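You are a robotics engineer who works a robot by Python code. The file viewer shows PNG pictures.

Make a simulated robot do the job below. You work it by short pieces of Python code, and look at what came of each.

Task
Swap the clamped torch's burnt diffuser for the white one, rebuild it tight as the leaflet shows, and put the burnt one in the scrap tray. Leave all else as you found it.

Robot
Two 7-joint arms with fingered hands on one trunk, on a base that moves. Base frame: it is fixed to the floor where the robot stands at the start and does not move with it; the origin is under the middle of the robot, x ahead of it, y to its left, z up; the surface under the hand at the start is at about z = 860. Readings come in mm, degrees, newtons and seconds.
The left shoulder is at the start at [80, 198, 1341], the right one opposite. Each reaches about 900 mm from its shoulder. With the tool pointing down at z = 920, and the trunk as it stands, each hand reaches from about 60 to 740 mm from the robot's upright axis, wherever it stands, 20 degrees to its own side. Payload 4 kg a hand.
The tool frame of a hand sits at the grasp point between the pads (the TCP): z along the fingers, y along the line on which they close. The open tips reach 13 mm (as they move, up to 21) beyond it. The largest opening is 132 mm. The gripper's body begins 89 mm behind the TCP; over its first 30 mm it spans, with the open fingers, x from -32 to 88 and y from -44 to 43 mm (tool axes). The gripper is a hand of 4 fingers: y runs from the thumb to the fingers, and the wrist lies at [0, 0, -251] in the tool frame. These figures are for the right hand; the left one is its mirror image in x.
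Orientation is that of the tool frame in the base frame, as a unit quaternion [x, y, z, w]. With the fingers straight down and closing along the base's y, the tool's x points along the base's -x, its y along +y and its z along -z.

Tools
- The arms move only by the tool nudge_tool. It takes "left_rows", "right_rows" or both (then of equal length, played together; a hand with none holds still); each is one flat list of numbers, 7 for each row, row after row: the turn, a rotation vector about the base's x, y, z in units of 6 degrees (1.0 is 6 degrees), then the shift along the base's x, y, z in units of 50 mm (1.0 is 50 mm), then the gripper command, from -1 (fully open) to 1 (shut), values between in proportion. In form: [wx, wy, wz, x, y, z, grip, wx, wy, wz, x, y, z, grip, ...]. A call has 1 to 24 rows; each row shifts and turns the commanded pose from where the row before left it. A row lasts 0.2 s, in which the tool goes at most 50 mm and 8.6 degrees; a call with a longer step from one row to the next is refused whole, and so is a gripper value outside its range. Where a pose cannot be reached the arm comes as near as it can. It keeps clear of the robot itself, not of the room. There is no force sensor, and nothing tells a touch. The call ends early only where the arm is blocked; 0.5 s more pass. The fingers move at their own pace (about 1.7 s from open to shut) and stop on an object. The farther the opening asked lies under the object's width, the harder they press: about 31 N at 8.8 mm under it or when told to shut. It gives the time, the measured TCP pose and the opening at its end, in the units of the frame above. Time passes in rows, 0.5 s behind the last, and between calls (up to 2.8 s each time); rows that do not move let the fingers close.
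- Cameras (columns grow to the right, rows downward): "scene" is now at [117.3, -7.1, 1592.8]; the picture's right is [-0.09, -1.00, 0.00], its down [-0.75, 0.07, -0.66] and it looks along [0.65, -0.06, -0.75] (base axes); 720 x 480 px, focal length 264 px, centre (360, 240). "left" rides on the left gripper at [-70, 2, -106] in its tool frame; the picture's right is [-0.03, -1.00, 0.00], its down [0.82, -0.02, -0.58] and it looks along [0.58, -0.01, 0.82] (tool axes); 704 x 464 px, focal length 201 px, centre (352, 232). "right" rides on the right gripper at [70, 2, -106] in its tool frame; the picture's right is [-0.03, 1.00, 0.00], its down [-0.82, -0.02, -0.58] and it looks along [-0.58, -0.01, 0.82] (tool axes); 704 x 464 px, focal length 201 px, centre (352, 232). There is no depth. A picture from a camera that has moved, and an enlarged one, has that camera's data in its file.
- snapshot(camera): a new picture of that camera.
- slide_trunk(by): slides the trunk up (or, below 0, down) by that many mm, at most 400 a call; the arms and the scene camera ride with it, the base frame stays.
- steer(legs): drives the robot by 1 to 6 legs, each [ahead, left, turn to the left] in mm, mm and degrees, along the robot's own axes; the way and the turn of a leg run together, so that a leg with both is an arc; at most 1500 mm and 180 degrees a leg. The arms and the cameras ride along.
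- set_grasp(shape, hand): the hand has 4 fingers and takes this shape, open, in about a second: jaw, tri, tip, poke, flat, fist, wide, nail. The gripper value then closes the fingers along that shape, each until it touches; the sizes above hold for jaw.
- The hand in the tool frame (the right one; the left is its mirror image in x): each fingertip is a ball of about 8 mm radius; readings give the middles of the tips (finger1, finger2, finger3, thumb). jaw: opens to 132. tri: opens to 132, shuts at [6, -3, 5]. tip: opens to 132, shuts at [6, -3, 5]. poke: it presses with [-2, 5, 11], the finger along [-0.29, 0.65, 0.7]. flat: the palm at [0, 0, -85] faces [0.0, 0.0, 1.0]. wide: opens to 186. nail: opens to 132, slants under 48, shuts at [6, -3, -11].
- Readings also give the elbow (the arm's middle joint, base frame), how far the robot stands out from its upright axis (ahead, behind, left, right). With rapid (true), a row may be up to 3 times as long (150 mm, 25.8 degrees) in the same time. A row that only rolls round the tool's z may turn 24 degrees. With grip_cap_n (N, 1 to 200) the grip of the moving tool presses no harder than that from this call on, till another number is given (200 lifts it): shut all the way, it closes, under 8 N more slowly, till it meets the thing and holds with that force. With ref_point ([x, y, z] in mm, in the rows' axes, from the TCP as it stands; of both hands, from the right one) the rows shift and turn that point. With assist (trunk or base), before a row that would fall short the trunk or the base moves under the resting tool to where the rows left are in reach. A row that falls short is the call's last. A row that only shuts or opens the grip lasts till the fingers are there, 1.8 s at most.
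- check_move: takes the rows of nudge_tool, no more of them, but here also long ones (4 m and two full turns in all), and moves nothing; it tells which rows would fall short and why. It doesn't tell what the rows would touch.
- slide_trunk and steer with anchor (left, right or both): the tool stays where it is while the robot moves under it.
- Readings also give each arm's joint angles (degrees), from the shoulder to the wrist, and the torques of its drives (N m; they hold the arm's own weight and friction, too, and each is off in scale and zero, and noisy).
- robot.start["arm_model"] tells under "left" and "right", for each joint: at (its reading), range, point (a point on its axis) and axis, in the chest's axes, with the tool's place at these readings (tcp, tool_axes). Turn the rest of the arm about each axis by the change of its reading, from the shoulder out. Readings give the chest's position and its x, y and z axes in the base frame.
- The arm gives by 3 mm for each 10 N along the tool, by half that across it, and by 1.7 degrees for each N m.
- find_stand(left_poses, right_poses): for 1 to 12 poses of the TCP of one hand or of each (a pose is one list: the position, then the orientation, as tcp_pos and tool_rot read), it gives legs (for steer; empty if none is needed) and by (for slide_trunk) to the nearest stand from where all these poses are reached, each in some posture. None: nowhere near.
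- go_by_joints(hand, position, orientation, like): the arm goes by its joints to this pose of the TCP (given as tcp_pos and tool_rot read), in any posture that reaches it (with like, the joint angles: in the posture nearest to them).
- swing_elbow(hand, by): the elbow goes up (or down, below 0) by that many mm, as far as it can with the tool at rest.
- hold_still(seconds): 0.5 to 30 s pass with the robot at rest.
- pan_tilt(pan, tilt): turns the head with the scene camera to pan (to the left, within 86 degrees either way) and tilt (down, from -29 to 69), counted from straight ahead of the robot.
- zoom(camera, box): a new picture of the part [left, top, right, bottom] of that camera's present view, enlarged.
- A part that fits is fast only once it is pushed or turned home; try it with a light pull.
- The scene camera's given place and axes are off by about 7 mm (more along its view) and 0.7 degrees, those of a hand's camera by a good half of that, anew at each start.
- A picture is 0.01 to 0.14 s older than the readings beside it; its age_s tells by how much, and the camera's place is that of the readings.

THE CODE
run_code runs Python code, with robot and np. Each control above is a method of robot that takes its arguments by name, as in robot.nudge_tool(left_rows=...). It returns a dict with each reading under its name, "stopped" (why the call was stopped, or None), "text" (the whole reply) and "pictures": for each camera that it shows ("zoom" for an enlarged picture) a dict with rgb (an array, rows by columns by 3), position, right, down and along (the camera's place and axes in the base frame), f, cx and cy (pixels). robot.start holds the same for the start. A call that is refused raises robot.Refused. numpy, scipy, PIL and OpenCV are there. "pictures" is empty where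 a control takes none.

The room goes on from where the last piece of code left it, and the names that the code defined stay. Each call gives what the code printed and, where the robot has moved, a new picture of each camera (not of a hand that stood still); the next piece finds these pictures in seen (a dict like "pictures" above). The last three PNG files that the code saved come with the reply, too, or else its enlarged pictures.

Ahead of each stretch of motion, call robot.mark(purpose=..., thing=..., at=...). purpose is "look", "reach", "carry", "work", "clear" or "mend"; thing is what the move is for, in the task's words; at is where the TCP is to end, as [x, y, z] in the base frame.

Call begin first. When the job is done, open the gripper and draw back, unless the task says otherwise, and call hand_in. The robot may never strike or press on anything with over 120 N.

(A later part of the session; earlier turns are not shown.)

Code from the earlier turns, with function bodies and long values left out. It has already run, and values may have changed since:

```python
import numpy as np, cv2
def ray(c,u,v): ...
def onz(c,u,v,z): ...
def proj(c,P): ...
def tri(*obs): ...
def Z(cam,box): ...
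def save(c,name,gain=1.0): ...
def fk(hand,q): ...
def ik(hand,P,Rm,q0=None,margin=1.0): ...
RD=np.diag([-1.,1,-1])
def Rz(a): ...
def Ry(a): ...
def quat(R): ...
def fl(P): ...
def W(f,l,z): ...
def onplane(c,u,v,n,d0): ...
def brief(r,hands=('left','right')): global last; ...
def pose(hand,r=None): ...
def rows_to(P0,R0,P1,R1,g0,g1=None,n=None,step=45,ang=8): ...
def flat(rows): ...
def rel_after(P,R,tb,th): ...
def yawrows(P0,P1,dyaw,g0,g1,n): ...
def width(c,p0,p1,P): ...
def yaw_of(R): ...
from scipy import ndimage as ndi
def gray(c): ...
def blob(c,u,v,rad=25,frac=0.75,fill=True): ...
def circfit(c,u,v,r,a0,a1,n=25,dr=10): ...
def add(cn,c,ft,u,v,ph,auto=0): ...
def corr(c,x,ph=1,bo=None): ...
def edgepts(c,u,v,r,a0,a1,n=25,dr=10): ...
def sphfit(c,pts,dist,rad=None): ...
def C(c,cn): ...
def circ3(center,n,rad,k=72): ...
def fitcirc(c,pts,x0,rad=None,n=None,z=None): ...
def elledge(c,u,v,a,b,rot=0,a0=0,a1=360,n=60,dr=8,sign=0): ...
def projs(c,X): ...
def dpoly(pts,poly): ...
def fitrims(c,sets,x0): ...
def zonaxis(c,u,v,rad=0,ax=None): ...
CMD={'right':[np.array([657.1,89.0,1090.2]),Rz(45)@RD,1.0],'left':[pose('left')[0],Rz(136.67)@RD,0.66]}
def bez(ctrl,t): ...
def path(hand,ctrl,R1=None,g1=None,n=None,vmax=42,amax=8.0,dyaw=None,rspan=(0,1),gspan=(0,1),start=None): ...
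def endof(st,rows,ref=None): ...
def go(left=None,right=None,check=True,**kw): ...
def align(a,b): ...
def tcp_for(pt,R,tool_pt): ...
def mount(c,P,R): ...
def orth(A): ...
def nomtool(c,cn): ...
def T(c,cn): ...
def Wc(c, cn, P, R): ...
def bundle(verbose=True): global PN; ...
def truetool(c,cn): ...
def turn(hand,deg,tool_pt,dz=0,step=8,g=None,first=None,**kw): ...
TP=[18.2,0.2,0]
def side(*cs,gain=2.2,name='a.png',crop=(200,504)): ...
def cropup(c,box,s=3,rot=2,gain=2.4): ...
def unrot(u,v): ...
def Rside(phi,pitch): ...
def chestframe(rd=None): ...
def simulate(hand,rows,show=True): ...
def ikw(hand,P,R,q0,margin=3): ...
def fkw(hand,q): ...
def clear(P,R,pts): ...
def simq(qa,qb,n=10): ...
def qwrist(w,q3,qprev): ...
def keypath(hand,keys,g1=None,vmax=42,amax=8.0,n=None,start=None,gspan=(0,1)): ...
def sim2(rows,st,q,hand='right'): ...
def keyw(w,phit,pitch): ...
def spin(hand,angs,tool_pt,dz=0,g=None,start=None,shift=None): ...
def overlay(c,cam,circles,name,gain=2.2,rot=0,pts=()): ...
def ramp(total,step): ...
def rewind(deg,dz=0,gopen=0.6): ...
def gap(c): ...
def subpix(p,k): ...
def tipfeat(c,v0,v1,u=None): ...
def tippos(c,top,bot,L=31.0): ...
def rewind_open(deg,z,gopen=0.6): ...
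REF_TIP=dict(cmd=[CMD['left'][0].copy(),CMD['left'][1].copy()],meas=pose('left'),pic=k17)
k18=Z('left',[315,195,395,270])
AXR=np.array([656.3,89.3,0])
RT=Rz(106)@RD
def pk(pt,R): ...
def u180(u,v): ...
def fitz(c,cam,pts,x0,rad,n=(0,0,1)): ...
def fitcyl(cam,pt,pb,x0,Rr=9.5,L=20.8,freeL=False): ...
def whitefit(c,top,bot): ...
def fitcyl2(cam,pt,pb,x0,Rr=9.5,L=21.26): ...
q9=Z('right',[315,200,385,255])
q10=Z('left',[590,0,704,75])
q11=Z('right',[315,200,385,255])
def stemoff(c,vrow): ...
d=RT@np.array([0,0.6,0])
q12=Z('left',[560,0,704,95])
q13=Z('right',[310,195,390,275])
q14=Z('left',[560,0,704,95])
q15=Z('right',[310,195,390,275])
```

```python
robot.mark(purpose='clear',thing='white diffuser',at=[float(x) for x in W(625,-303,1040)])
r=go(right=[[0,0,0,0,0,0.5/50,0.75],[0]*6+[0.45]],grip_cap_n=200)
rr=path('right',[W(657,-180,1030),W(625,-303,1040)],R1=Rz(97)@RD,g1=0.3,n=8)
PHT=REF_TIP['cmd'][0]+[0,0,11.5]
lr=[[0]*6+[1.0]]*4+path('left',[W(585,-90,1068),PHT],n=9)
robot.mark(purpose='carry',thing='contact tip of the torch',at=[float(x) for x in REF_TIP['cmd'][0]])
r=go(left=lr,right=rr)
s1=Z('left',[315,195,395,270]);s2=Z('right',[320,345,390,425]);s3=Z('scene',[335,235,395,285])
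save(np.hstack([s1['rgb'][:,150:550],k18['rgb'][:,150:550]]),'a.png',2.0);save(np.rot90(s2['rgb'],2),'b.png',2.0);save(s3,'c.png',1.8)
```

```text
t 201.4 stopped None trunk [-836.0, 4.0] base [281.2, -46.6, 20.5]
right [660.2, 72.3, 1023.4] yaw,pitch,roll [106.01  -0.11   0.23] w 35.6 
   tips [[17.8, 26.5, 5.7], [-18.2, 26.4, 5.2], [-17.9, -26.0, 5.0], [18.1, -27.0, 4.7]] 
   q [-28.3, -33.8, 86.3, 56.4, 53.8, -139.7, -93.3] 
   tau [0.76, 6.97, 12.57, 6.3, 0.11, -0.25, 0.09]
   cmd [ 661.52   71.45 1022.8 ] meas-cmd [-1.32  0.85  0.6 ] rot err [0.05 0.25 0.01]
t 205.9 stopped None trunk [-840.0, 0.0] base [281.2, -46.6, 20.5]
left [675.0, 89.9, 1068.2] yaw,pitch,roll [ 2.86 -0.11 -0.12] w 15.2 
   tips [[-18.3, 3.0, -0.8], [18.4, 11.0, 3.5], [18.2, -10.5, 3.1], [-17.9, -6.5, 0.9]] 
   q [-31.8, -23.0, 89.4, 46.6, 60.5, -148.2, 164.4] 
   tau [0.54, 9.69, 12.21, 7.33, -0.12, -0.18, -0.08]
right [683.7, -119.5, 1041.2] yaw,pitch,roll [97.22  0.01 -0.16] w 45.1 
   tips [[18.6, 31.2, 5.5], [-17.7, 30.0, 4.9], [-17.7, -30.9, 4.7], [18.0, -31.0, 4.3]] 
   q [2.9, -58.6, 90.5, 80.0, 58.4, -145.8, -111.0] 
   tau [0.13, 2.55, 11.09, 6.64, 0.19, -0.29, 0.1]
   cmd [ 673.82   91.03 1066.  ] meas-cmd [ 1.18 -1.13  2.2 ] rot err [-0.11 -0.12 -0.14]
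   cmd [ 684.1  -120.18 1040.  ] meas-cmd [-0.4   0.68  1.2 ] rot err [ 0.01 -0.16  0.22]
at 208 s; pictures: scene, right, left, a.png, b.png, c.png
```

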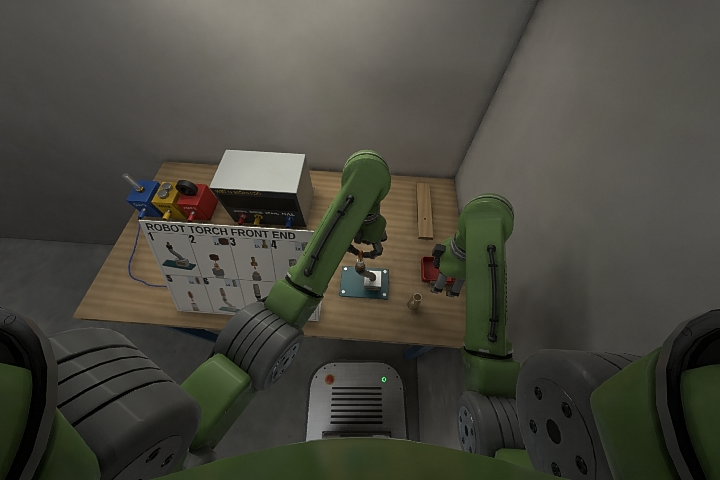

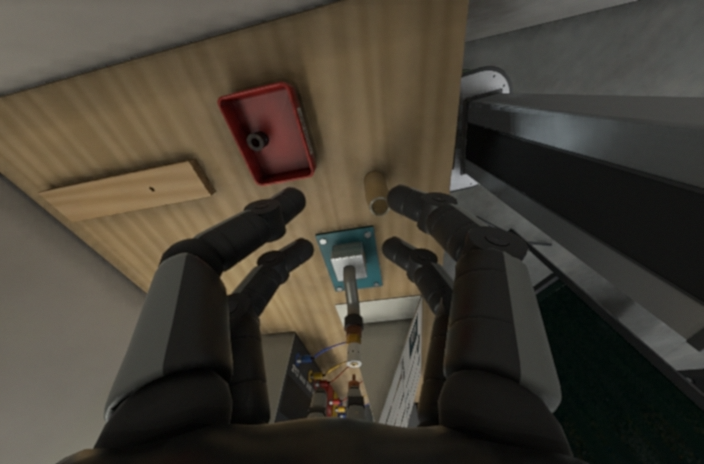

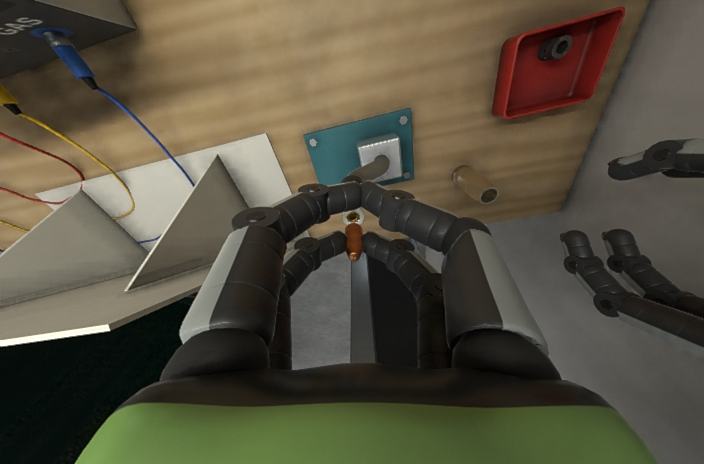

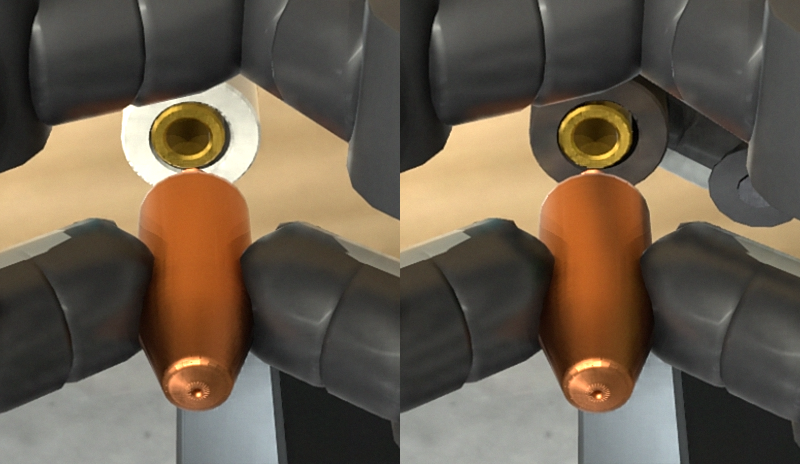

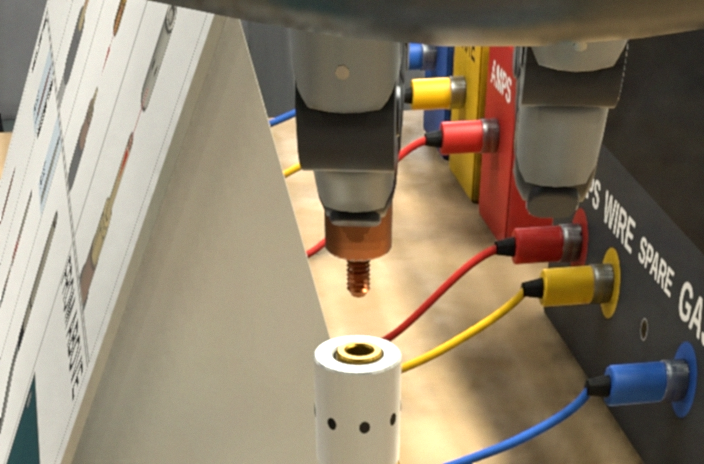

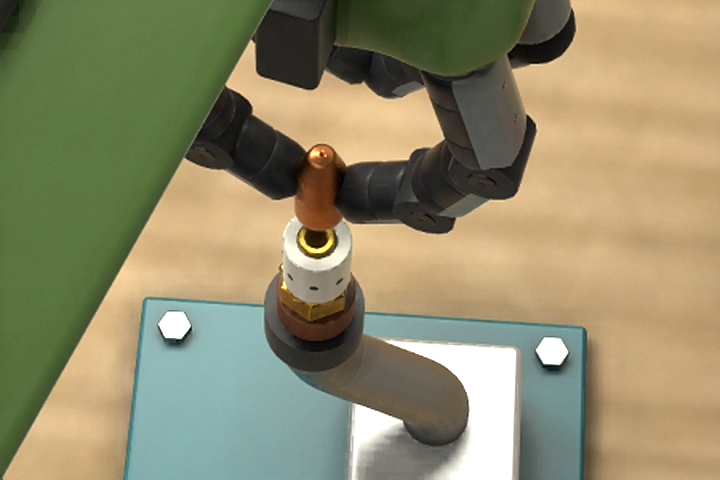

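```python
def rcam(c): return Wc(c,'right',(CMD['right'][0]+pose('right')[0])/2,pose('right')[1])
cr=rcam(s2)
for nm,p,rad in [('hole',(359,351),0),('stud end',(358.5,293),0),('tip bottom near',(359,260),7),('diff top near',(358,373),9.5)]: print(nm,zonaxis(cr,*u180(*p),rad,AXR))
d=CMD['left'][1]@np.array([-0.1,0.6,0])
r=go(left=[[0,0,0,*(d/50+[0,0,-3/50]),1],[0,0,0,0,0,-4/50,1],[0,0,0,0,0,-3/50,1]])
s4=Z('left',[315,195,395,270]);s5=Z('right',[320,345,390,425])
save(np.hstack([s4['rgb'][:,150:550],np.rot90(s5['rgb'],2)[:,150:550]]),'a.png',2.0)
```

```text
hole (np.float64(1028.8), np.float64(0.53))
stud end (np.float64(1039.6), np.float64(0.43))
tip bottom near (np.float64(1047.7), np.float64(0.54))
diff top near (np.float64(1028.3), np.float64(0.31))
t 211.2 stopped None trunk [-833.0, 7.0] base [281.2, -46.6, 20.5]
left [675.3, 90.9, 1057.7] yaw,pitch,roll [ 2.86 -0.11 -0.12] w 15.2 
   tips [[-18.3, 3.0, -0.8], [18.4, 11.0, 3.5], [18.2, -10.5, 3.1], [-17.9, -6.5, 0.9]] 
   q [-31.6, -22.9, 87.2, 47.8, 59.0, -146.4, 162.7] 
   tau [0.69, 9.49, 12.37, 7.58, -0.14, -0.17, -0.09]
   cmd [ 673.89   91.63 1056.  ] meas-cmd [ 1.41 -0.73  1.7 ] rot err [-0.11 -0.12 -0.14]
at 212 s; pictures: scene, left, a.png
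```

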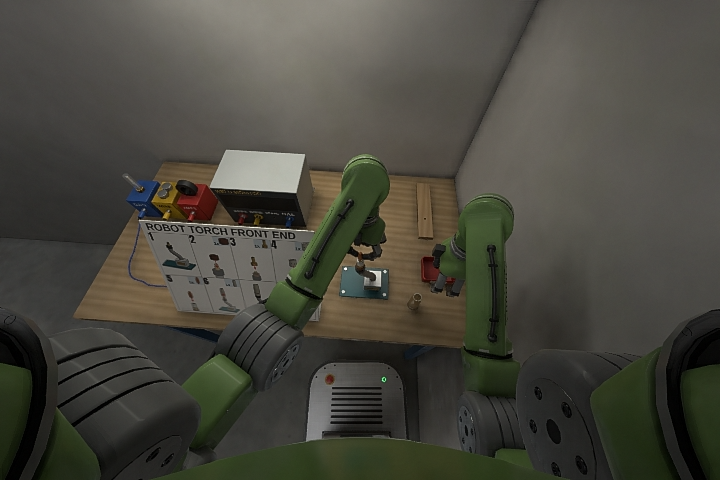

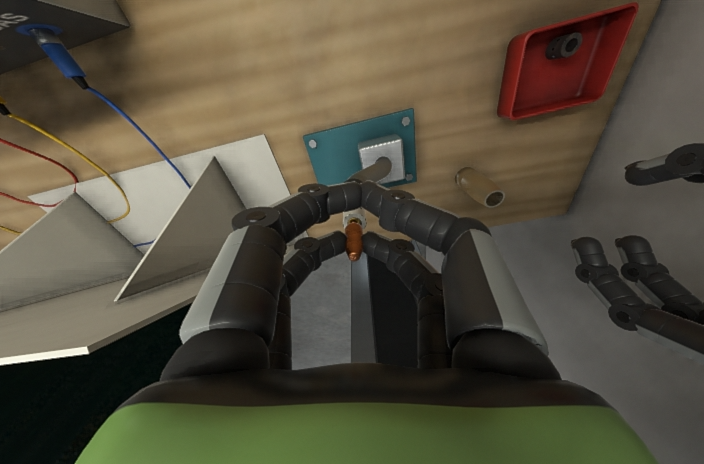

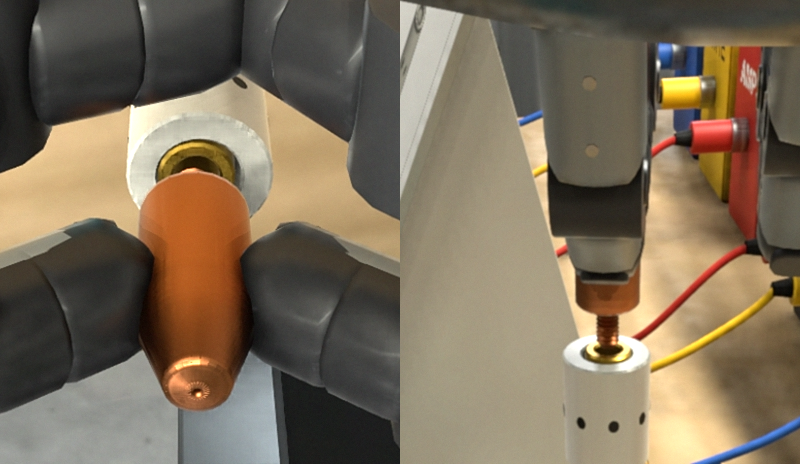

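```python
d=CMD['left'][1]@np.array([0,-0.3,0])
robot.mark(purpose='work',thing='contact tip of the torch',at=[656.4,89.7,1046])
r=go(left=[[0,0,0,*(d/50+[0,0,-2/50]),1],[0,0,0,0,0,-2/50,1],[0,0,0,0,0,-2/50,1]])
s6=Z('left',[315,195,395,270]);s7=Z('right',[320,345,390,425])
save(np.hstack([s6['rgb'][:,150:550],np.rot90(s7['rgb'],2)[:,150:550]]),'a.png',2.0)
```

```text
t 214.3 stopped None trunk [-833.0, 7.0] base [281.2, -46.6, 20.5]
left [673.9, 91.0, 1052.6] yaw,pitch,roll [ 2.86 -0.23 -0.12] w 15.3 
   tips [[-18.3, 3.0, -0.8], [17.9, 11.2, 2.5], [18.2, -10.5, 3.1], [-17.9, -6.5, 0.9]] 
   q [-31.8, -23.2, 86.4, 48.6, 58.2, -145.4, 162.0] 
   tau [1.14, 8.27, 11.3, 6.38, -0.07, -0.22, -0.09]
   cmd [ 673.91   91.33 1050.  ] meas-cmd [-0.01 -0.33  2.6 ] rot err [-0.11 -0.23 -0.14]
at 216 s; pictures: scene, left, a.png
```

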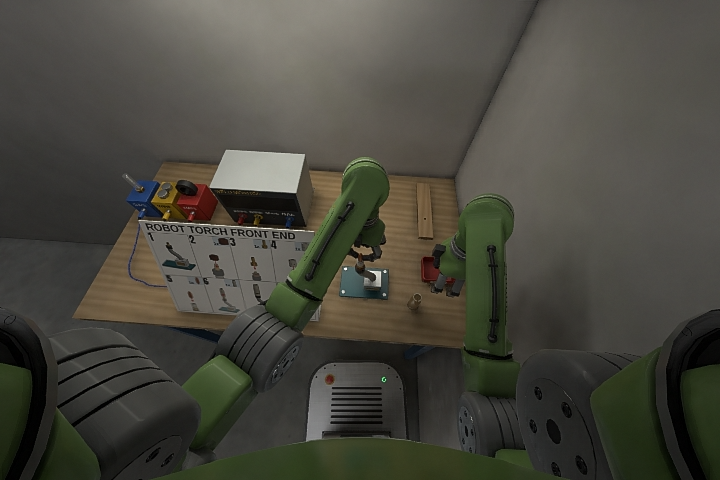

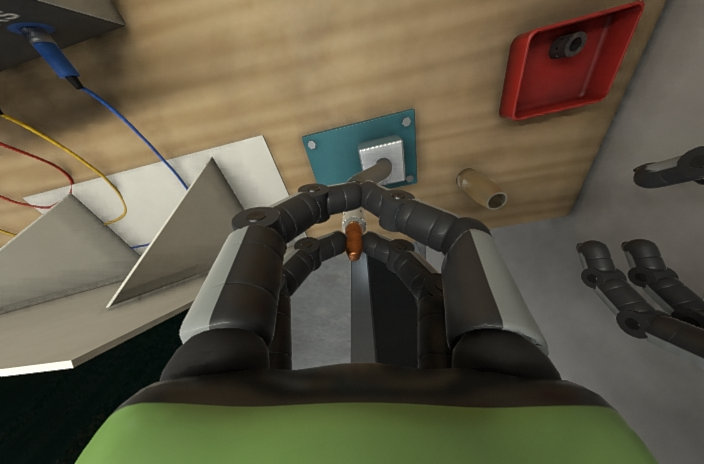

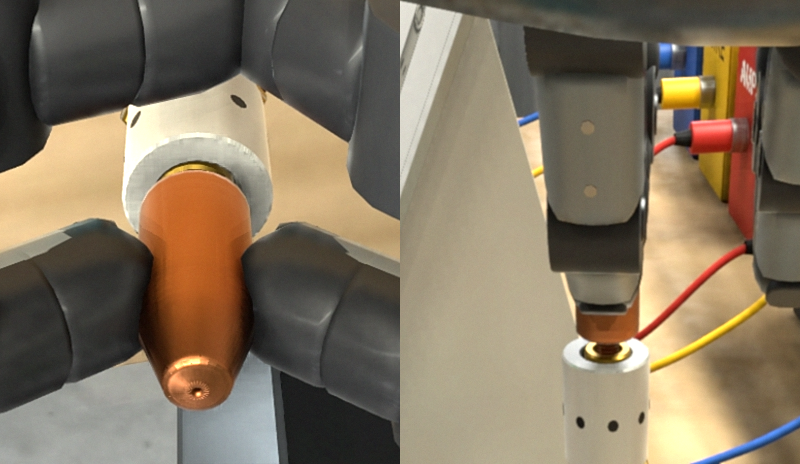

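```python
r=go(left=spin('left',ramp(-320,14.2),TP,dz=-1.2),rapid=True)
s8=Z('left',[315,195,395,270]);s9=Z('right',[320,345,390,425]);s10=Z('right',[325,315,380,400])
save(np.hstack([s8['rgb'][:,150:550],np.rot90(s9['rgb'],2)[:,150:550],np.rot90(s10['rgb'],2)[:,150:550]]),'a.png',2.0)
```

```text
t 223.3 stopped None trunk [-833.0, 7.0] base [281.2, -46.6, 20.5]
left [670.0, 101.5, 1051.2] yaw,pitch,roll [42.92  0.11  0.04] w 15.3 
   tips [[-18.3, 3.0, -0.8], [17.9, 11.2, 2.5], [17.9, -11.4, 1.7], [-17.9, -6.5, 0.9]] 
   q [-30.3, -17.1, 69.0, 66.6, 75.4, -165.1, -142.0] 
   tau [-0.14, 8.28, 9.81, 6.5, -0.04, -0.04, -0.05]
   cmd [ 669.17  102.85 1048.8 ] meas-cmd [ 0.83 -1.35  2.4 ] rot err [-0.04  0.11 -0.08]
at 225 s; pictures: scene, left, a.png
```

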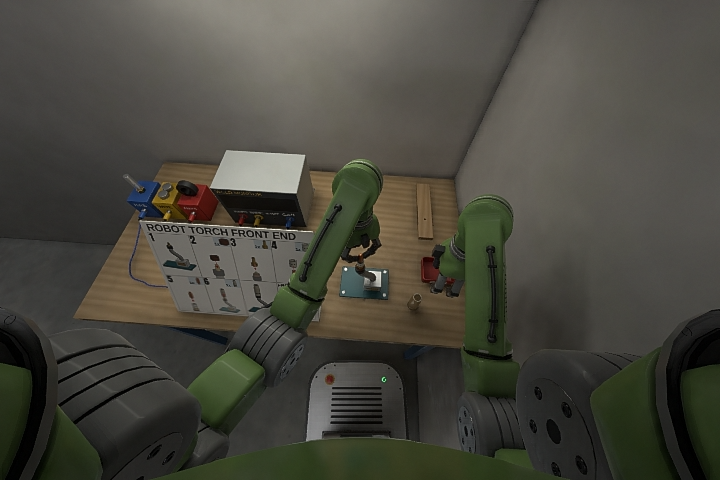

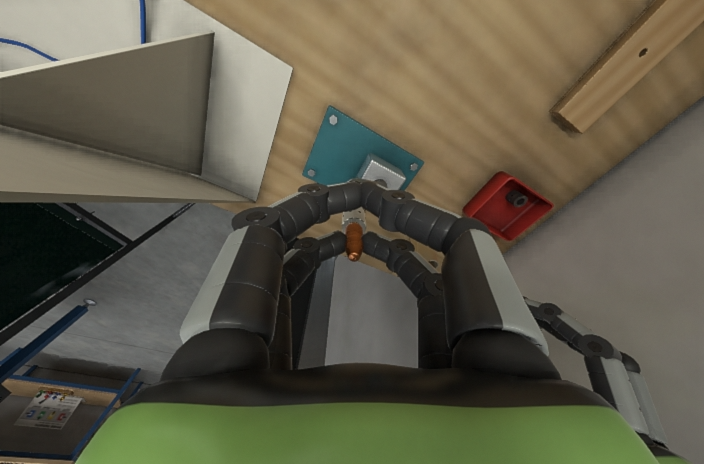

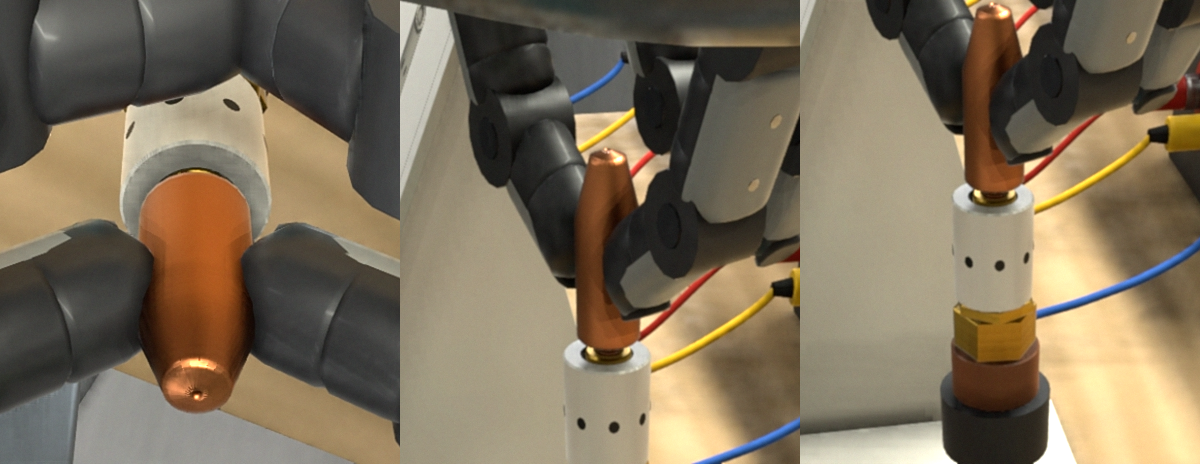

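```python
def rewind2(deg,z,gopen=0.6):
    dz=z-CMD['left'][0][2]
    return go(left=[[0]*6+[gopen]]+spin('left',ramp(deg,23.5),TP,dz=dz,g=gopen),rapid=True)
r=rewind2(320,1049.3)
s11=Z('left',[315,195,395,270]);s12=Z('right',[320,345,390,425])
save(np.hstack([s11['rgb'][:,150:550],np.rot90(s12['rgb'],2)[:,150:550]]),'a.png',2.0)
```

```text
t 231.7 stopped None trunk [-836.0, 4.0] base [281.1, -46.6, 20.5]
left [672.8, 89.1, 1052.1] yaw,pitch,roll [ 3.32 -0.11 -0.12] w 27.7 
   tips [[-17.7, 21.1, 5.0], [17.8, 21.5, 5.2], [17.8, -20.9, 4.9], [-18.1, -21.9, 6.1]] 
   q [-31.7, -25.7, 91.8, 43.0, 54.2, -140.1, 158.6] 
   tau [0.99, 9.04, 12.03, 7.64, -0.21, -0.09, -0.12]
   cmd [ 673.91   91.33 1049.3 ] meas-cmd [-1.11 -2.23  2.8 ] rot err [-0.11 -0.12  0.32]
at 232 s; pictures: scene, left, a.png
```

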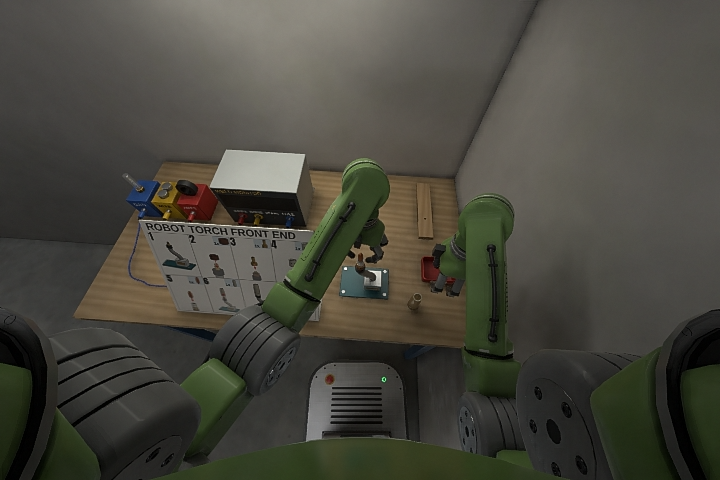

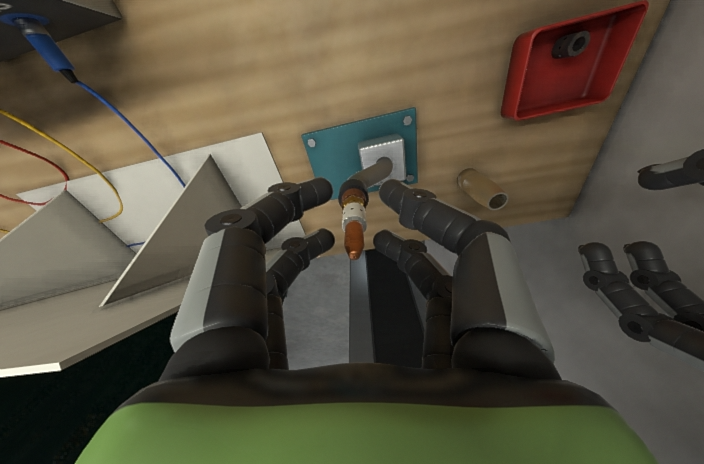

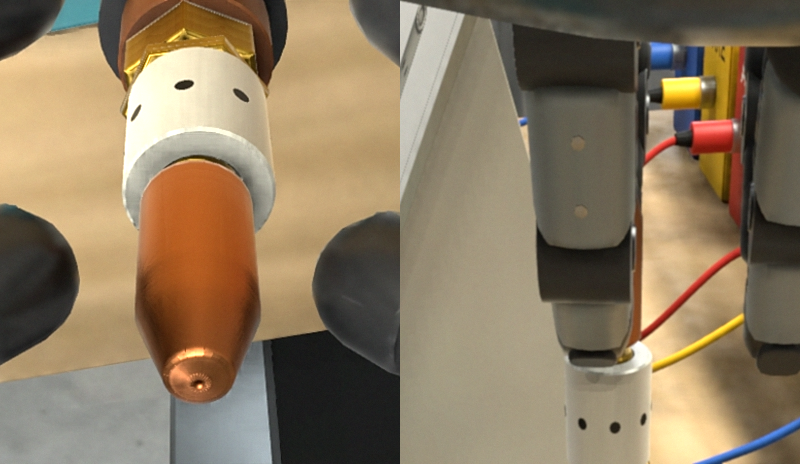

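```python
def tiptop(c,guess):
    g=ndi.gaussian_filter(c['rgb'].astype(float).sum(2),1.5);u,v=guess
    s=g[v-8:v+9,u-8:u+9];k=np.unravel_index(np.argmin(s),s.shape);return (u-8+k[1]+1.5,v-8+k[0]+1.5)
def tipbot(c,v0):
    g=ndi.gaussian_filter(c['rgb'].astype(float),1.0);red=(g[...,0]-g[...,1])
    row=red[v0+35];lab,n=ndi.label(row>0.45*row[320:370].mean());xs=np.where(lab==lab[345])[0];uc=xs.mean()+0.5
    p=np.gradient(red[:,int(uc)-6:int(uc)+6].mean(1));k=np.argmax(p[v0-14:v0+14])+v0-14
    return uc,subpix(p,k)
for c,top,v0 in [(s6,(347,391),173),(s8,(347,394),174),(s11,(349,385),161)]:
    b=tipbot(c,v0);print(b,tippos(c,top,b))
```

```text
(np.float64(345.0), np.float64(163.8890576845633)) (array([ 16.44,   0.18, -14.8 ]), array([16.44,  0.39, 16.2 ]))
(np.float64(345.5), np.float64(169.34264353301538)) (array([ 17.95,   0.12, -13.59]), array([17.95,  0.28, 17.41]))
(np.float64(346.0), np.float64(158.13828035047317)) (array([ 15.68,   0.01, -14.76]), array([15.68,  0.3 , 16.24]))
at 232 s; pictures: none, as the robot has not moved
```

```python
def tipbot(c,v0):
    g=ndi.gaussian_filter(c['rgb'].astype(float),1.0);red=(g[...,0]-g[...,1])
    row=red[v0+35];lab,n=ndi.label(row>0.45*row[320:370].mean());xs=np.where(lab==lab[345])[0];uc=xs.mean()+0.5
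    col=red[:,int(uc)-6:int(uc)+6].mean(1);ref=col[v0+20:v0+30].mean();k=v0+20
    while col[k]>0.72*ref and k>v0-25: k-=1
    return uc,k+0.5
s13=Z('left',[315,195,395,270])
for c,top,v0 in [(s6,(347,391),173),(s8,(347,394),174),(s11,(349,385),161),(s13,tiptop(s13,(349,388)),165)]:
    b=tipbot(c,v0);print(top,b,tippos(c,top,b))
save(np.hstack([s11['rgb'][:,150:550],s13['rgb'][:,150:550]]),'a.png',2.0)
```

```text
(347, 391) (np.float64(345.0), 170.5) (array([ 19.38,   0.06, -11.58]), array([19.38,  0.28, 19.42]))
(347, 394) (np.float64(345.5), 170.5) (array([ 18.46,   0.1 , -13.03]), array([18.46,  0.26, 17.97]))
(349, 385) (np.float64(346.0), 159.5) (array([ 16.27,  -0.02, -14.11]), array([16.27,  0.27, 16.89]))
(np.float64(349.5), np.float64(382.5)) (np.float64(346.0), 159.5) (array([ 17.  ,  -0.1 , -12.92]), array([17.  ,  0.24, 18.08]))
at 232 s; pictures: a.png
```

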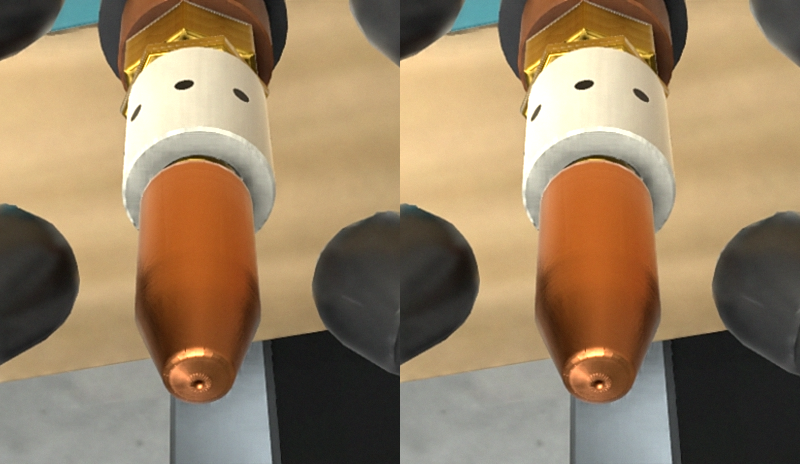

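```python
def closeon(dx,dy,dz=0):
    d=CMD['left'][1]@np.array([dx,dy,dz]);r=go(left=[[0,0,0,*(d/50),0.72],[0]*6+[1.0]]);return d
d=closeon(-1.5,0)
s14=Z('left',[315,195,395,270])
r=go(left=spin('left',ramp(-320,14.2),TP,dz=-1.1,shift=-d*0.8),rapid=True)
s15=Z('left',[315,195,395,270]);s16=Z('right',[320,345,390,425])
save(np.hstack([s14['rgb'][:,150:550],s15['rgb'][:,150:550],np.rot90(s16['rgb'],2)[:,150:550]]),'a.png',2.0)
```

```text
t 233.6 stopped None trunk [-836.0, 4.0] base [281.2, -46.6, 20.5]
left [674.9, 90.0, 1048.5] yaw,pitch,roll [ 3.09  0.01 -0.23] w 3.3 
   tips [[-18.5, 6.3, 3.3], [18.2, 11.4, 4.8], [17.6, -11.7, 3.5], [-17.7, -3.0, 2.7]] 
   q [-31.6, -25.0, 91.1, 42.8, 53.9, -139.8, 157.9] 
   tau [1.1, 9.79, 12.99, 8.27, -0.38, -0.25, -0.17]
   cmd [ 675.41   91.41 1049.3 ] meas-cmd [-0.51 -1.41 -0.8 ] rot err [-0.23 -0.01  0.09]
t 238.8 stopped None trunk [-836.0, 4.0] base [281.3, -46.6, 20.5]
left [670.3, 103.5, 1049.9] yaw,pitch,roll [42.82 -0.06 -0.15] w 3.3 
   tips [[-18.5, 6.3, 3.3], [18.2, 11.4, 4.8], [17.5, -10.6, 4.2], [-17.7, -3.0, 2.7]] 
   q [-30.3, -16.7, 66.4, 68.9, 74.9, -164.7, -142.5] 
   tau [0.56, 12.13, 13.87, 9.08, -0.05, -0.21, -0.15]
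   cmd [ 669.47  102.86 1048.2 ] meas-cmd [0.83 0.64 1.7 ] rot err [-0.06 -0.15 -0.18]
at 239 s; pictures: scene, left, a.png
```

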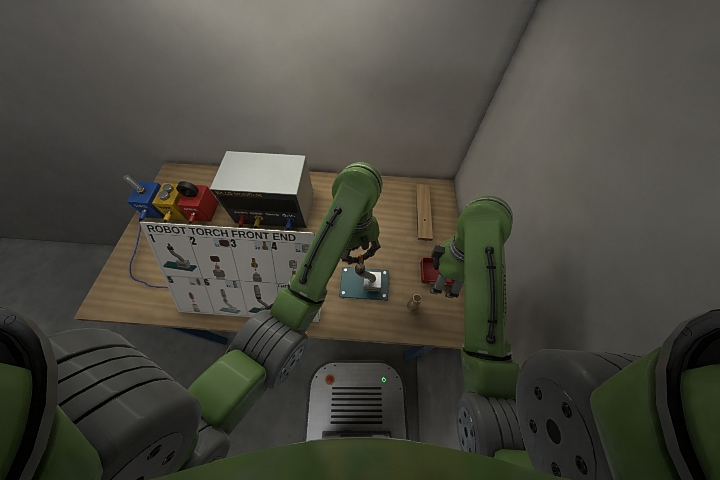

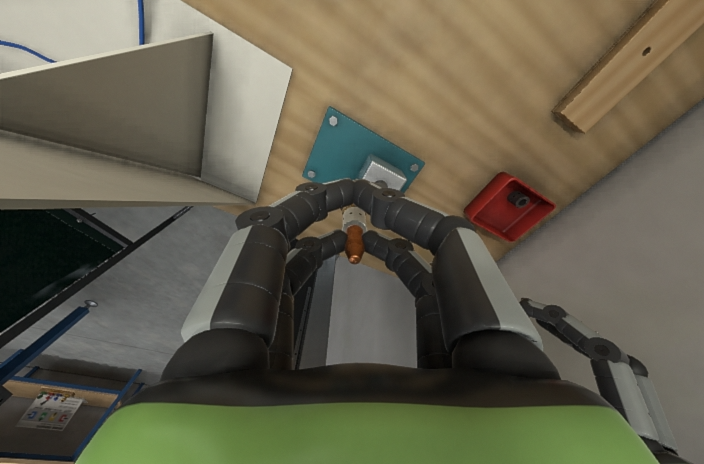

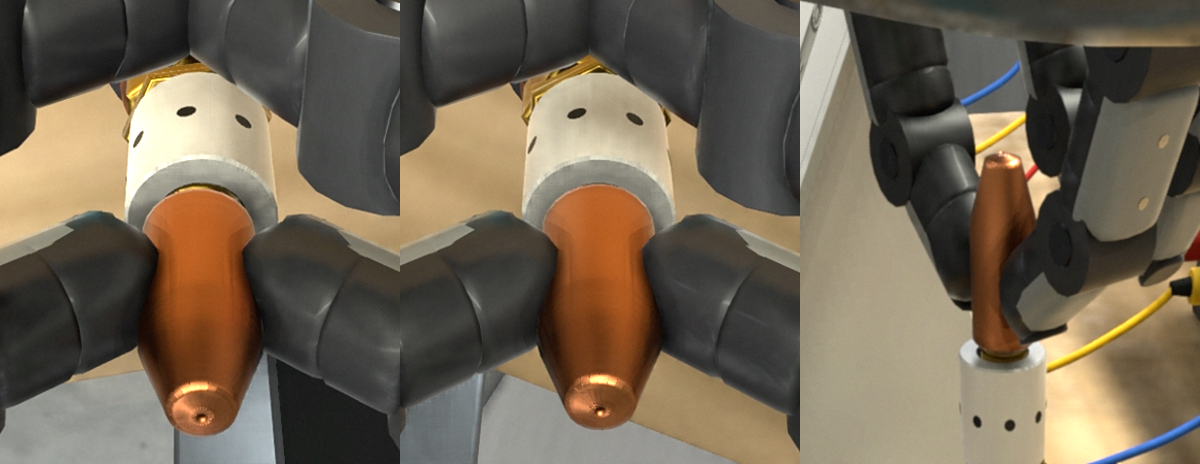

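```python
r=rewind2(320,1048.6)
r=robot.hold_still(seconds=0.6);brief(r,['left'])
s17=Z('left',[315,195,395,270])
save(s17['rgb'][:,150:550],'a.png',2.0)
```

```text
t 243.1 stopped None trunk [-839.0, 1.0] base [281.1, -46.6, 20.5]
left [672.8, 90.3, 1052.0] yaw,pitch,roll [ 3.32 -0.23 -0.12] w 27.4 
   tips [[-18.1, 20.8, 4.3], [18.7, 22.9, 5.1], [18.6, -22.1, 5.8], [-18.6, -21.2, 4.8]] 
   q [-31.7, -24.6, 88.6, 46.1, 55.4, -141.9, 159.9] 
   tau [0.58, 8.88, 11.65, 7.36, -0.19, -0.09, -0.12]
   cmd [ 674.21   91.35 1048.6 ] meas-cmd [-1.41 -1.05  3.4 ] rot err [-0.11 -0.23  0.32]
t 243.7 stopped None trunk [-839.0, 1.0] base [281.2, -46.6, 20.5]
left [673.3, 90.9, 1052.2] yaw,pitch,roll [ 3.09 -0.23  0.11] w 27.4 
   tips [[-18.1, 20.8, 4.3], [18.7, 22.9, 5.1], [18.6, -22.1, 5.8], [-18.6, -21.2, 4.8]] 
   q [-31.8, -24.6, 88.5, 46.2, 55.4, -141.9, 159.7] 
   tau [0.81, 9.45, 12.11, 7.58, -0.15, -0.16, -0.11]
at 244 s; pictures: scene, left, a.png
```

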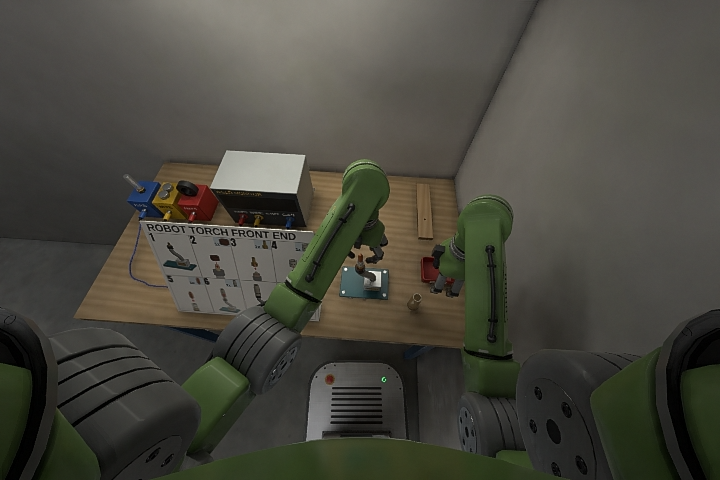

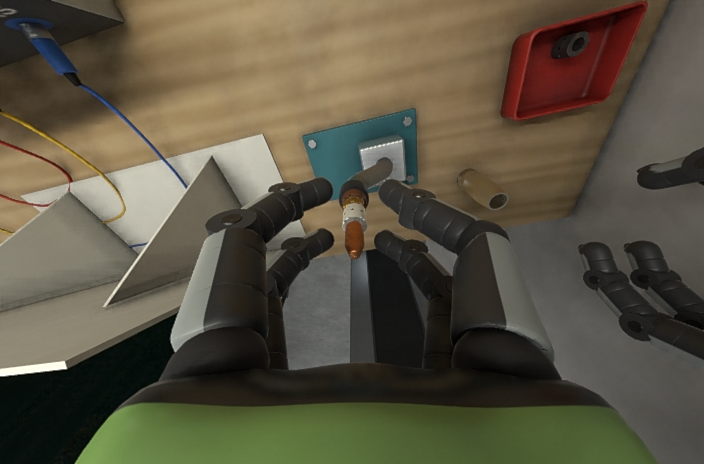

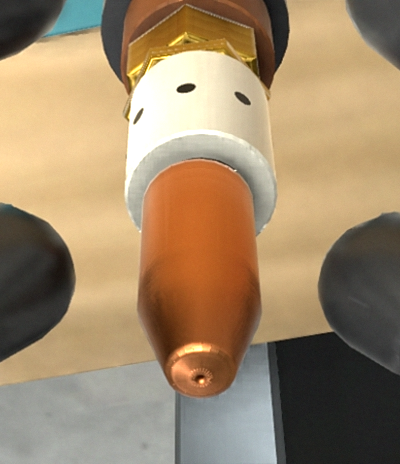

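```python
d=closeon(-0.5,0)
s18=Z('left',[315,195,395,270])
r=go(left=spin('left',ramp(-320,14.2),TP,dz=-1.3,shift=-d*0.8),rapid=True)
s19=Z('left',[315,195,395,270]);s20=Z('right',[320,345,390,425]);s21=Z('right',[325,315,380,400])
save(np.hstack([s18['rgb'][:,200:500],s19['rgb'][:,200:500],np.rot90(s20['rgb'],2)[:,200:500],np.rot90(s21['rgb'],2)[:,200:500]]),'a.png',2.0)
```

```text
t 249.3 stopped None trunk [-839.0, 1.0] base [281.1, -46.6, 20.5]
left [673.7, 91.3, 1050.2] yaw,pitch,roll [ 3.09 -0.23  0.11] w 15.7 
   tips [[-18.3, 1.9, -1.0], [17.7, 11.0, 3.2], [17.9, -11.3, 2.2], [-17.7, -7.0, 0.6]] 
   q [-31.9, -24.6, 88.2, 46.4, 55.1, -141.6, 159.5] 
   tau [0.92, 11.66, 14.05, 8.83, -0.27, 0.02, -0.09]
   cmd [ 674.71   91.38 1048.6 ] meas-cmd [-1.01 -0.08  1.6 ] rot err [ 0.12 -0.23  0.09]
t 255.7 stopped None trunk [-839.0, 1.0] base [281.1, -46.6, 20.5]
left [667.9, 100.3, 1049.0] yaw,pitch,roll [42.92 -0.11 -0.04] w 15.3 
   tips [[-18.3, 1.9, -1.0], [17.7, 11.0, 3.2], [17.9, -11.3, 2.2], [-17.7, -7.0, 0.6]] 
   q [-30.3, -20.3, 73.8, 61.4, 64.7, -153.3, -152.7] 
   tau [2.11, 10.51, 11.41, 7.38, -1.34, -0.71, -0.12]
   cmd [ 669.57  102.87 1047.3 ] meas-cmd [-1.67 -2.57  1.7 ] rot err [ 0.04 -0.11 -0.08]
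at 258 s; pictures: scene, left, a.png
```

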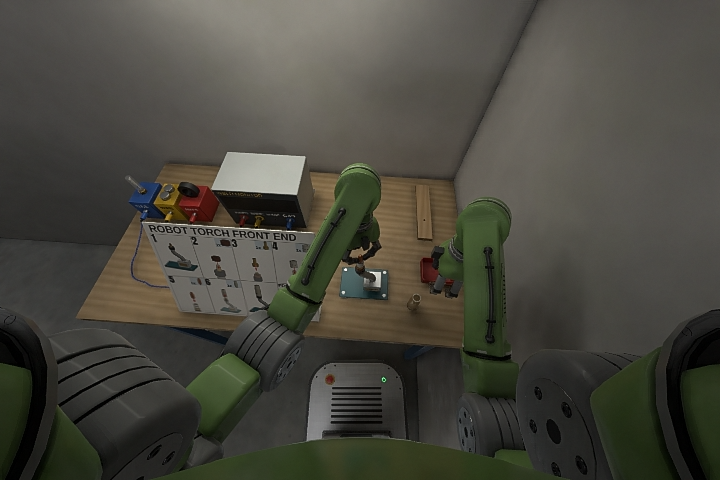

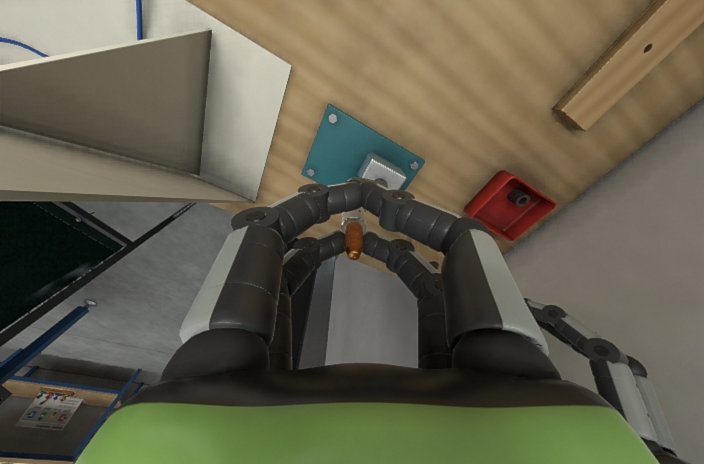

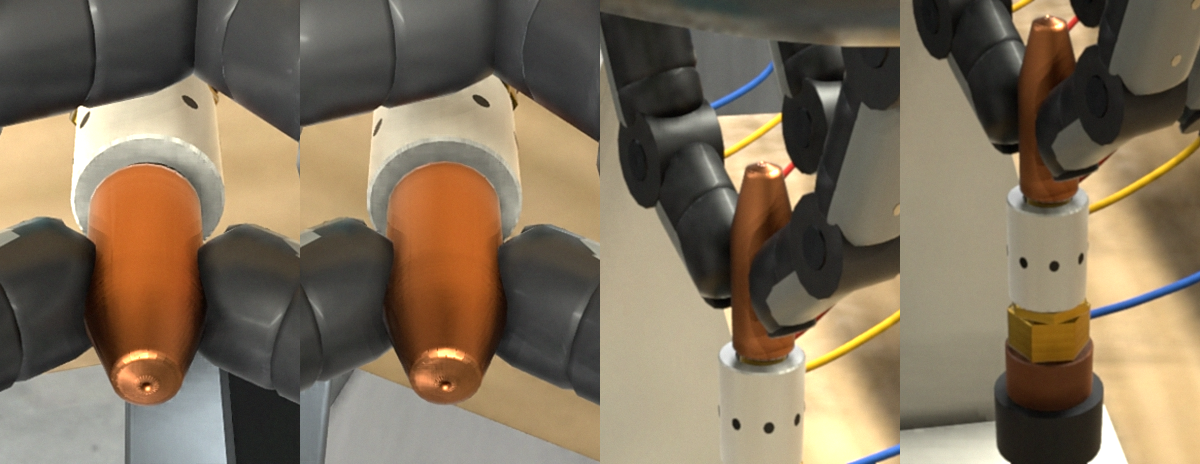

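```python
r=rewind2(250,1047.0)
r=robot.hold_still(seconds=0.5);brief(r,['left'])
s22=Z('left',[315,195,395,270]);s23=Z('right',[320,345,390,425])
save(np.hstack([s22['rgb'][:,150:550],np.rot90(s23['rgb'],2)[:,150:550]]),'a.png',2.0)
```

```text
t 263.5 stopped None trunk [-839.0, 1.0] base [281.2, -46.6, 20.5]
left [663.0, 71.7, 1049.2] yaw,pitch,roll [-66.49   0.    -0.41] w 26.2 
   tips [[-17.7, 21.3, 5.1], [17.4, 19.9, 4.6], [17.7, -21.1, 5.7], [-17.6, -21.6, 4.9]] 
   q [-34.7, -25.7, 88.4, 46.7, 55.3, -141.5, 92.6] 
   tau [1.11, 8.7, 11.85, 7.58, -0.2, -0.06, -0.12]
   cmd [ 663.05   73.77 1047.  ] meas-cmd [-0.05 -2.07  2.2 ] rot err [-0.16  0.38  0.51]
t 264.0 stopped None trunk [-839.0, 1.0] base [281.2, -46.6, 20.5]
left [662.8, 71.8, 1049.1] yaw,pitch,roll [-67.    -0.09  -0.35] w 26.2 
   tips [[-17.7, 21.3, 5.1], [17.4, 19.9, 4.6], [17.7, -21.1, 5.7], [-17.6, -21.6, 4.9]] 
   q [-34.7, -25.8, 88.3, 46.9, 55.2, -141.5, 92.3] 
   tau [0.71, 8.98, 11.84, 7.56, -0.12, -0.2, -0.12]
at 264 s; pictures: scene, left, a.png
```

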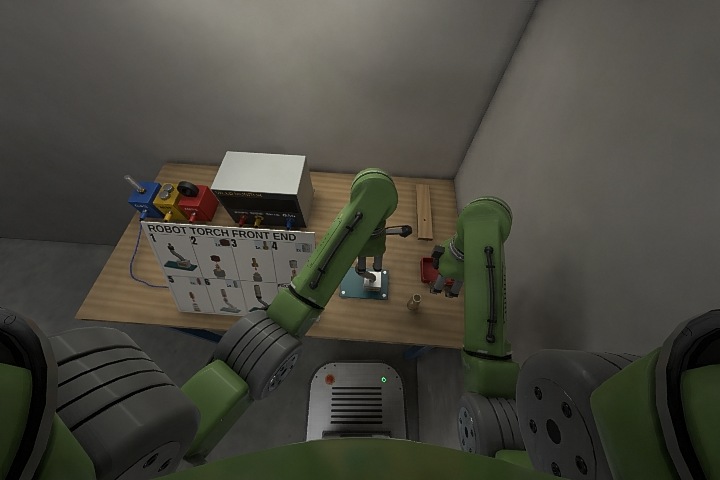

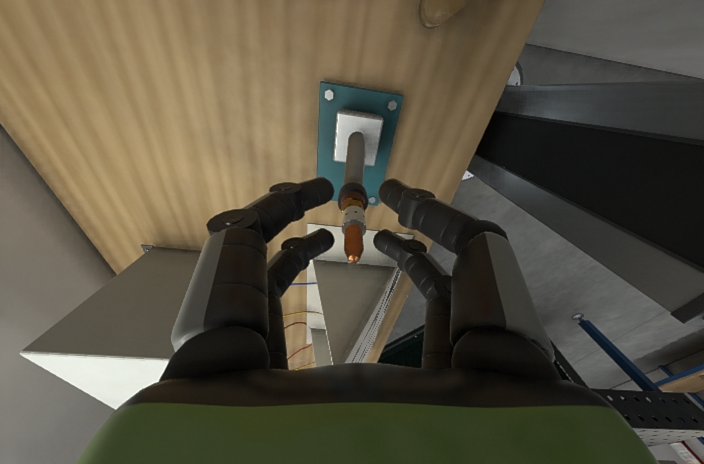

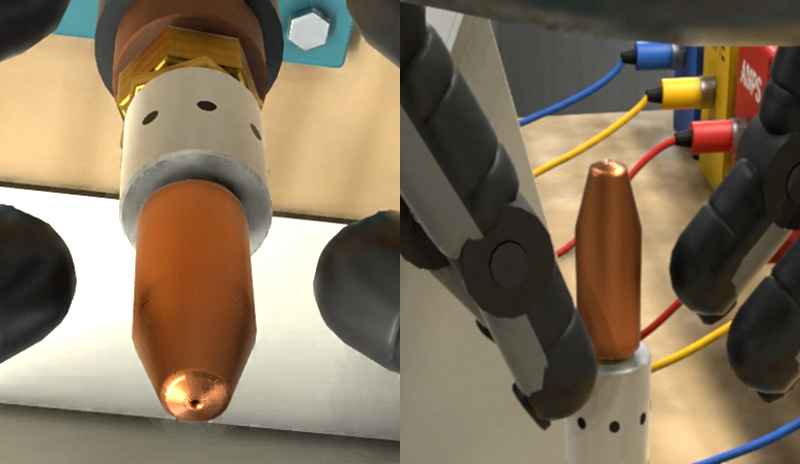

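```python
print(tippos(s22,(344,404),(343,180)))
d=closeon(0.7,0.3)
t0=Z('left',[315,195,395,270]);h0=Z('right',[325,315,380,400])
r=go(left=spin('left',ramp(-105,8.4),TP,dz=-0.4,shift=-d*0.5))
t1=Z('left',[315,195,395,270]);h1_=Z('right',[325,315,380,400])
save(np.hstack([t0['rgb'][:,200:500],t1['rgb'][:,200:500],np.rot90(h0['rgb'],2)[:,200:500],np.rot90(h1_['rgb'],2)[:,200:500]]),'a.png',2.0)
```

```text
(array([ 19.72,   0.37, -13.14]), array([19.72,  0.51, 17.86]))
t 269.8 stopped None trunk [-839.0, 1.0] base [281.2, -46.6, 20.5]
left [663.0, 73.4, 1049.1] yaw,pitch,roll [-67.    -0.09  -0.35] w 15.2 
   tips [[-18.1, 1.5, -1.0], [18.1, 10.8, 2.5], [18.3, -11.6, 2.9], [-17.8, -7.1, 0.8]] 
   q [-34.4, -26.1, 88.4, 47.1, 55.3, -141.4, 92.1] 
   tau [0.93, 10.19, 13.34, 8.01, -0.16, -0.14, -0.1]
   cmd [ 663.05   74.53 1047.  ] meas-cmd [-0.05 -1.13  2.1 ] rot err [-0.22  0.29  0.  ]
t 274.7 stopped None trunk [-839.0, 1.0] base [281.1, -46.6, 20.5]
left [639.0, 86.3, 1048.7] yaw,pitch,roll [-171.98    0.01   -0.11] w 15.2 
   tips [[-18.1, 1.5, -1.0], [18.1, 10.8, 2.5], [18.3, -11.6, 2.9], [-17.8, -7.1, 0.8]] 
   q [-33.6, -30.1, 81.2, 62.8, 62.3, -150.8, -6.6] 
   tau [-0.11, 7.62, 11.62, 7.05, 0.66, 0.01, -0.22]
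   cmd [ 638.07   88.65 1046.6 ] meas-cmd [ 0.93 -2.35  2.1 ] rot err [0.11 0.01 0.02]
at 276 s; pictures: scene, left, a.png
```

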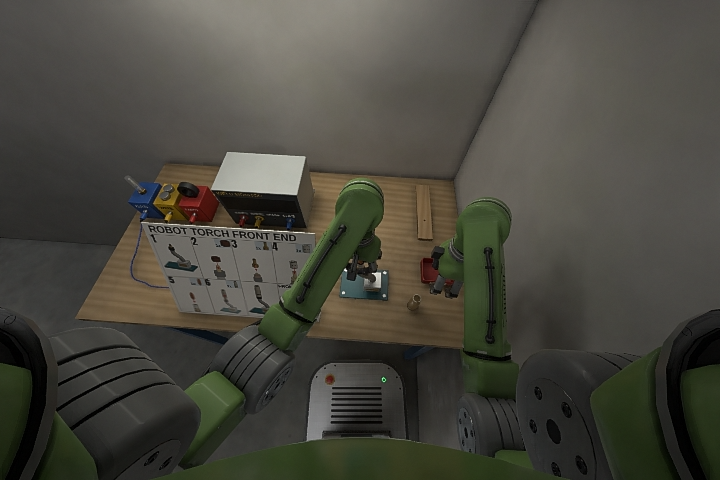

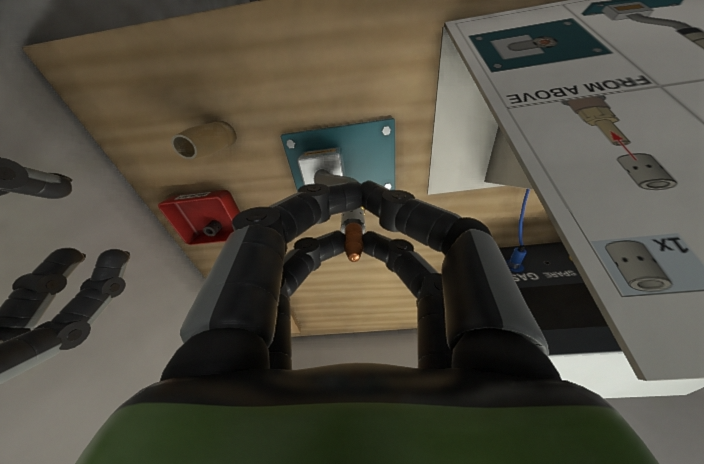

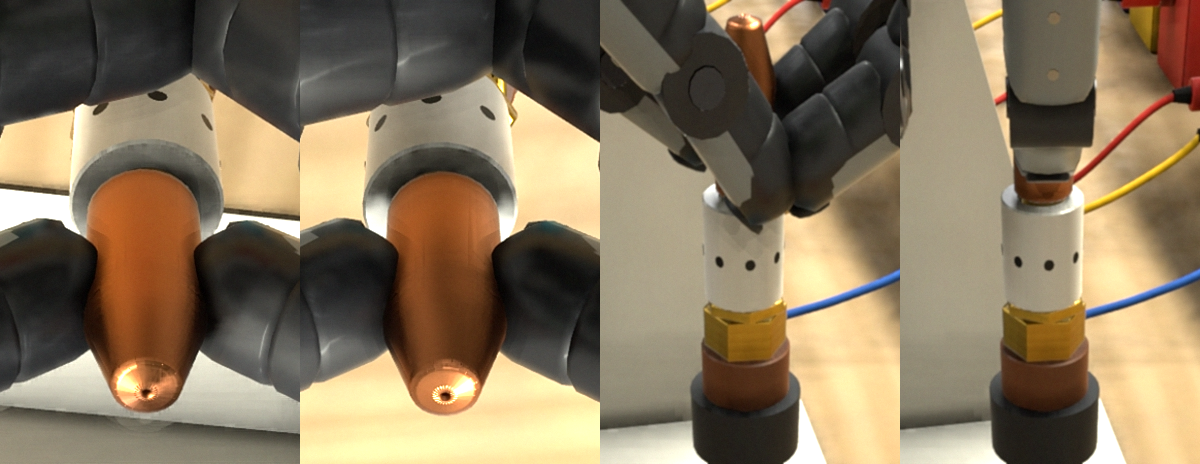

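```python
def tau7(n=3):
    v=[last['left_joint torques'][6]]
    for i in range(n-1):
        v.append(robot.hold_still(seconds=0.5)['left_joint torques'][6])
    return v
r=go(left=spin('left',[-6,-8,-7,-4],TP,dz=-0.1))
h2_=Z('right',[325,315,380,400]);print(tau7(2))
save(np.hstack([cropup(h1_,(285,150,425,464),3,2,1.9),cropup(h2_,(285,150,425,464),3,2,1.9)]),'a.png')
```

```text
t 279.3 stopped None trunk [-839.0, 1.0] base [281.2, -46.6, 20.5]
left [641.2, 95.2, 1049.2] yaw,pitch,roll [163.45  -0.32   0.16] w 15.2 
   tips [[-18.1, 1.5, -1.0], [18.1, 10.8, 2.5], [18.3, -11.6, 2.9], [-17.8, -7.1, 0.8]] 
   q [-32.2, -30.1, 81.8, 61.9, 62.5, -150.8, -32.5] 
   tau [-0.2, 7.04, 10.8, 7.13, 0.15, -0.48, -0.28]
   cmd [ 638.78   96.5  1046.5 ] meas-cmd [ 2.42 -1.3   2.7 ] rot err [-0.06  0.36  0.45]
[-0.28, -0.24]
at 281 s; pictures: scene, left, a.png
```

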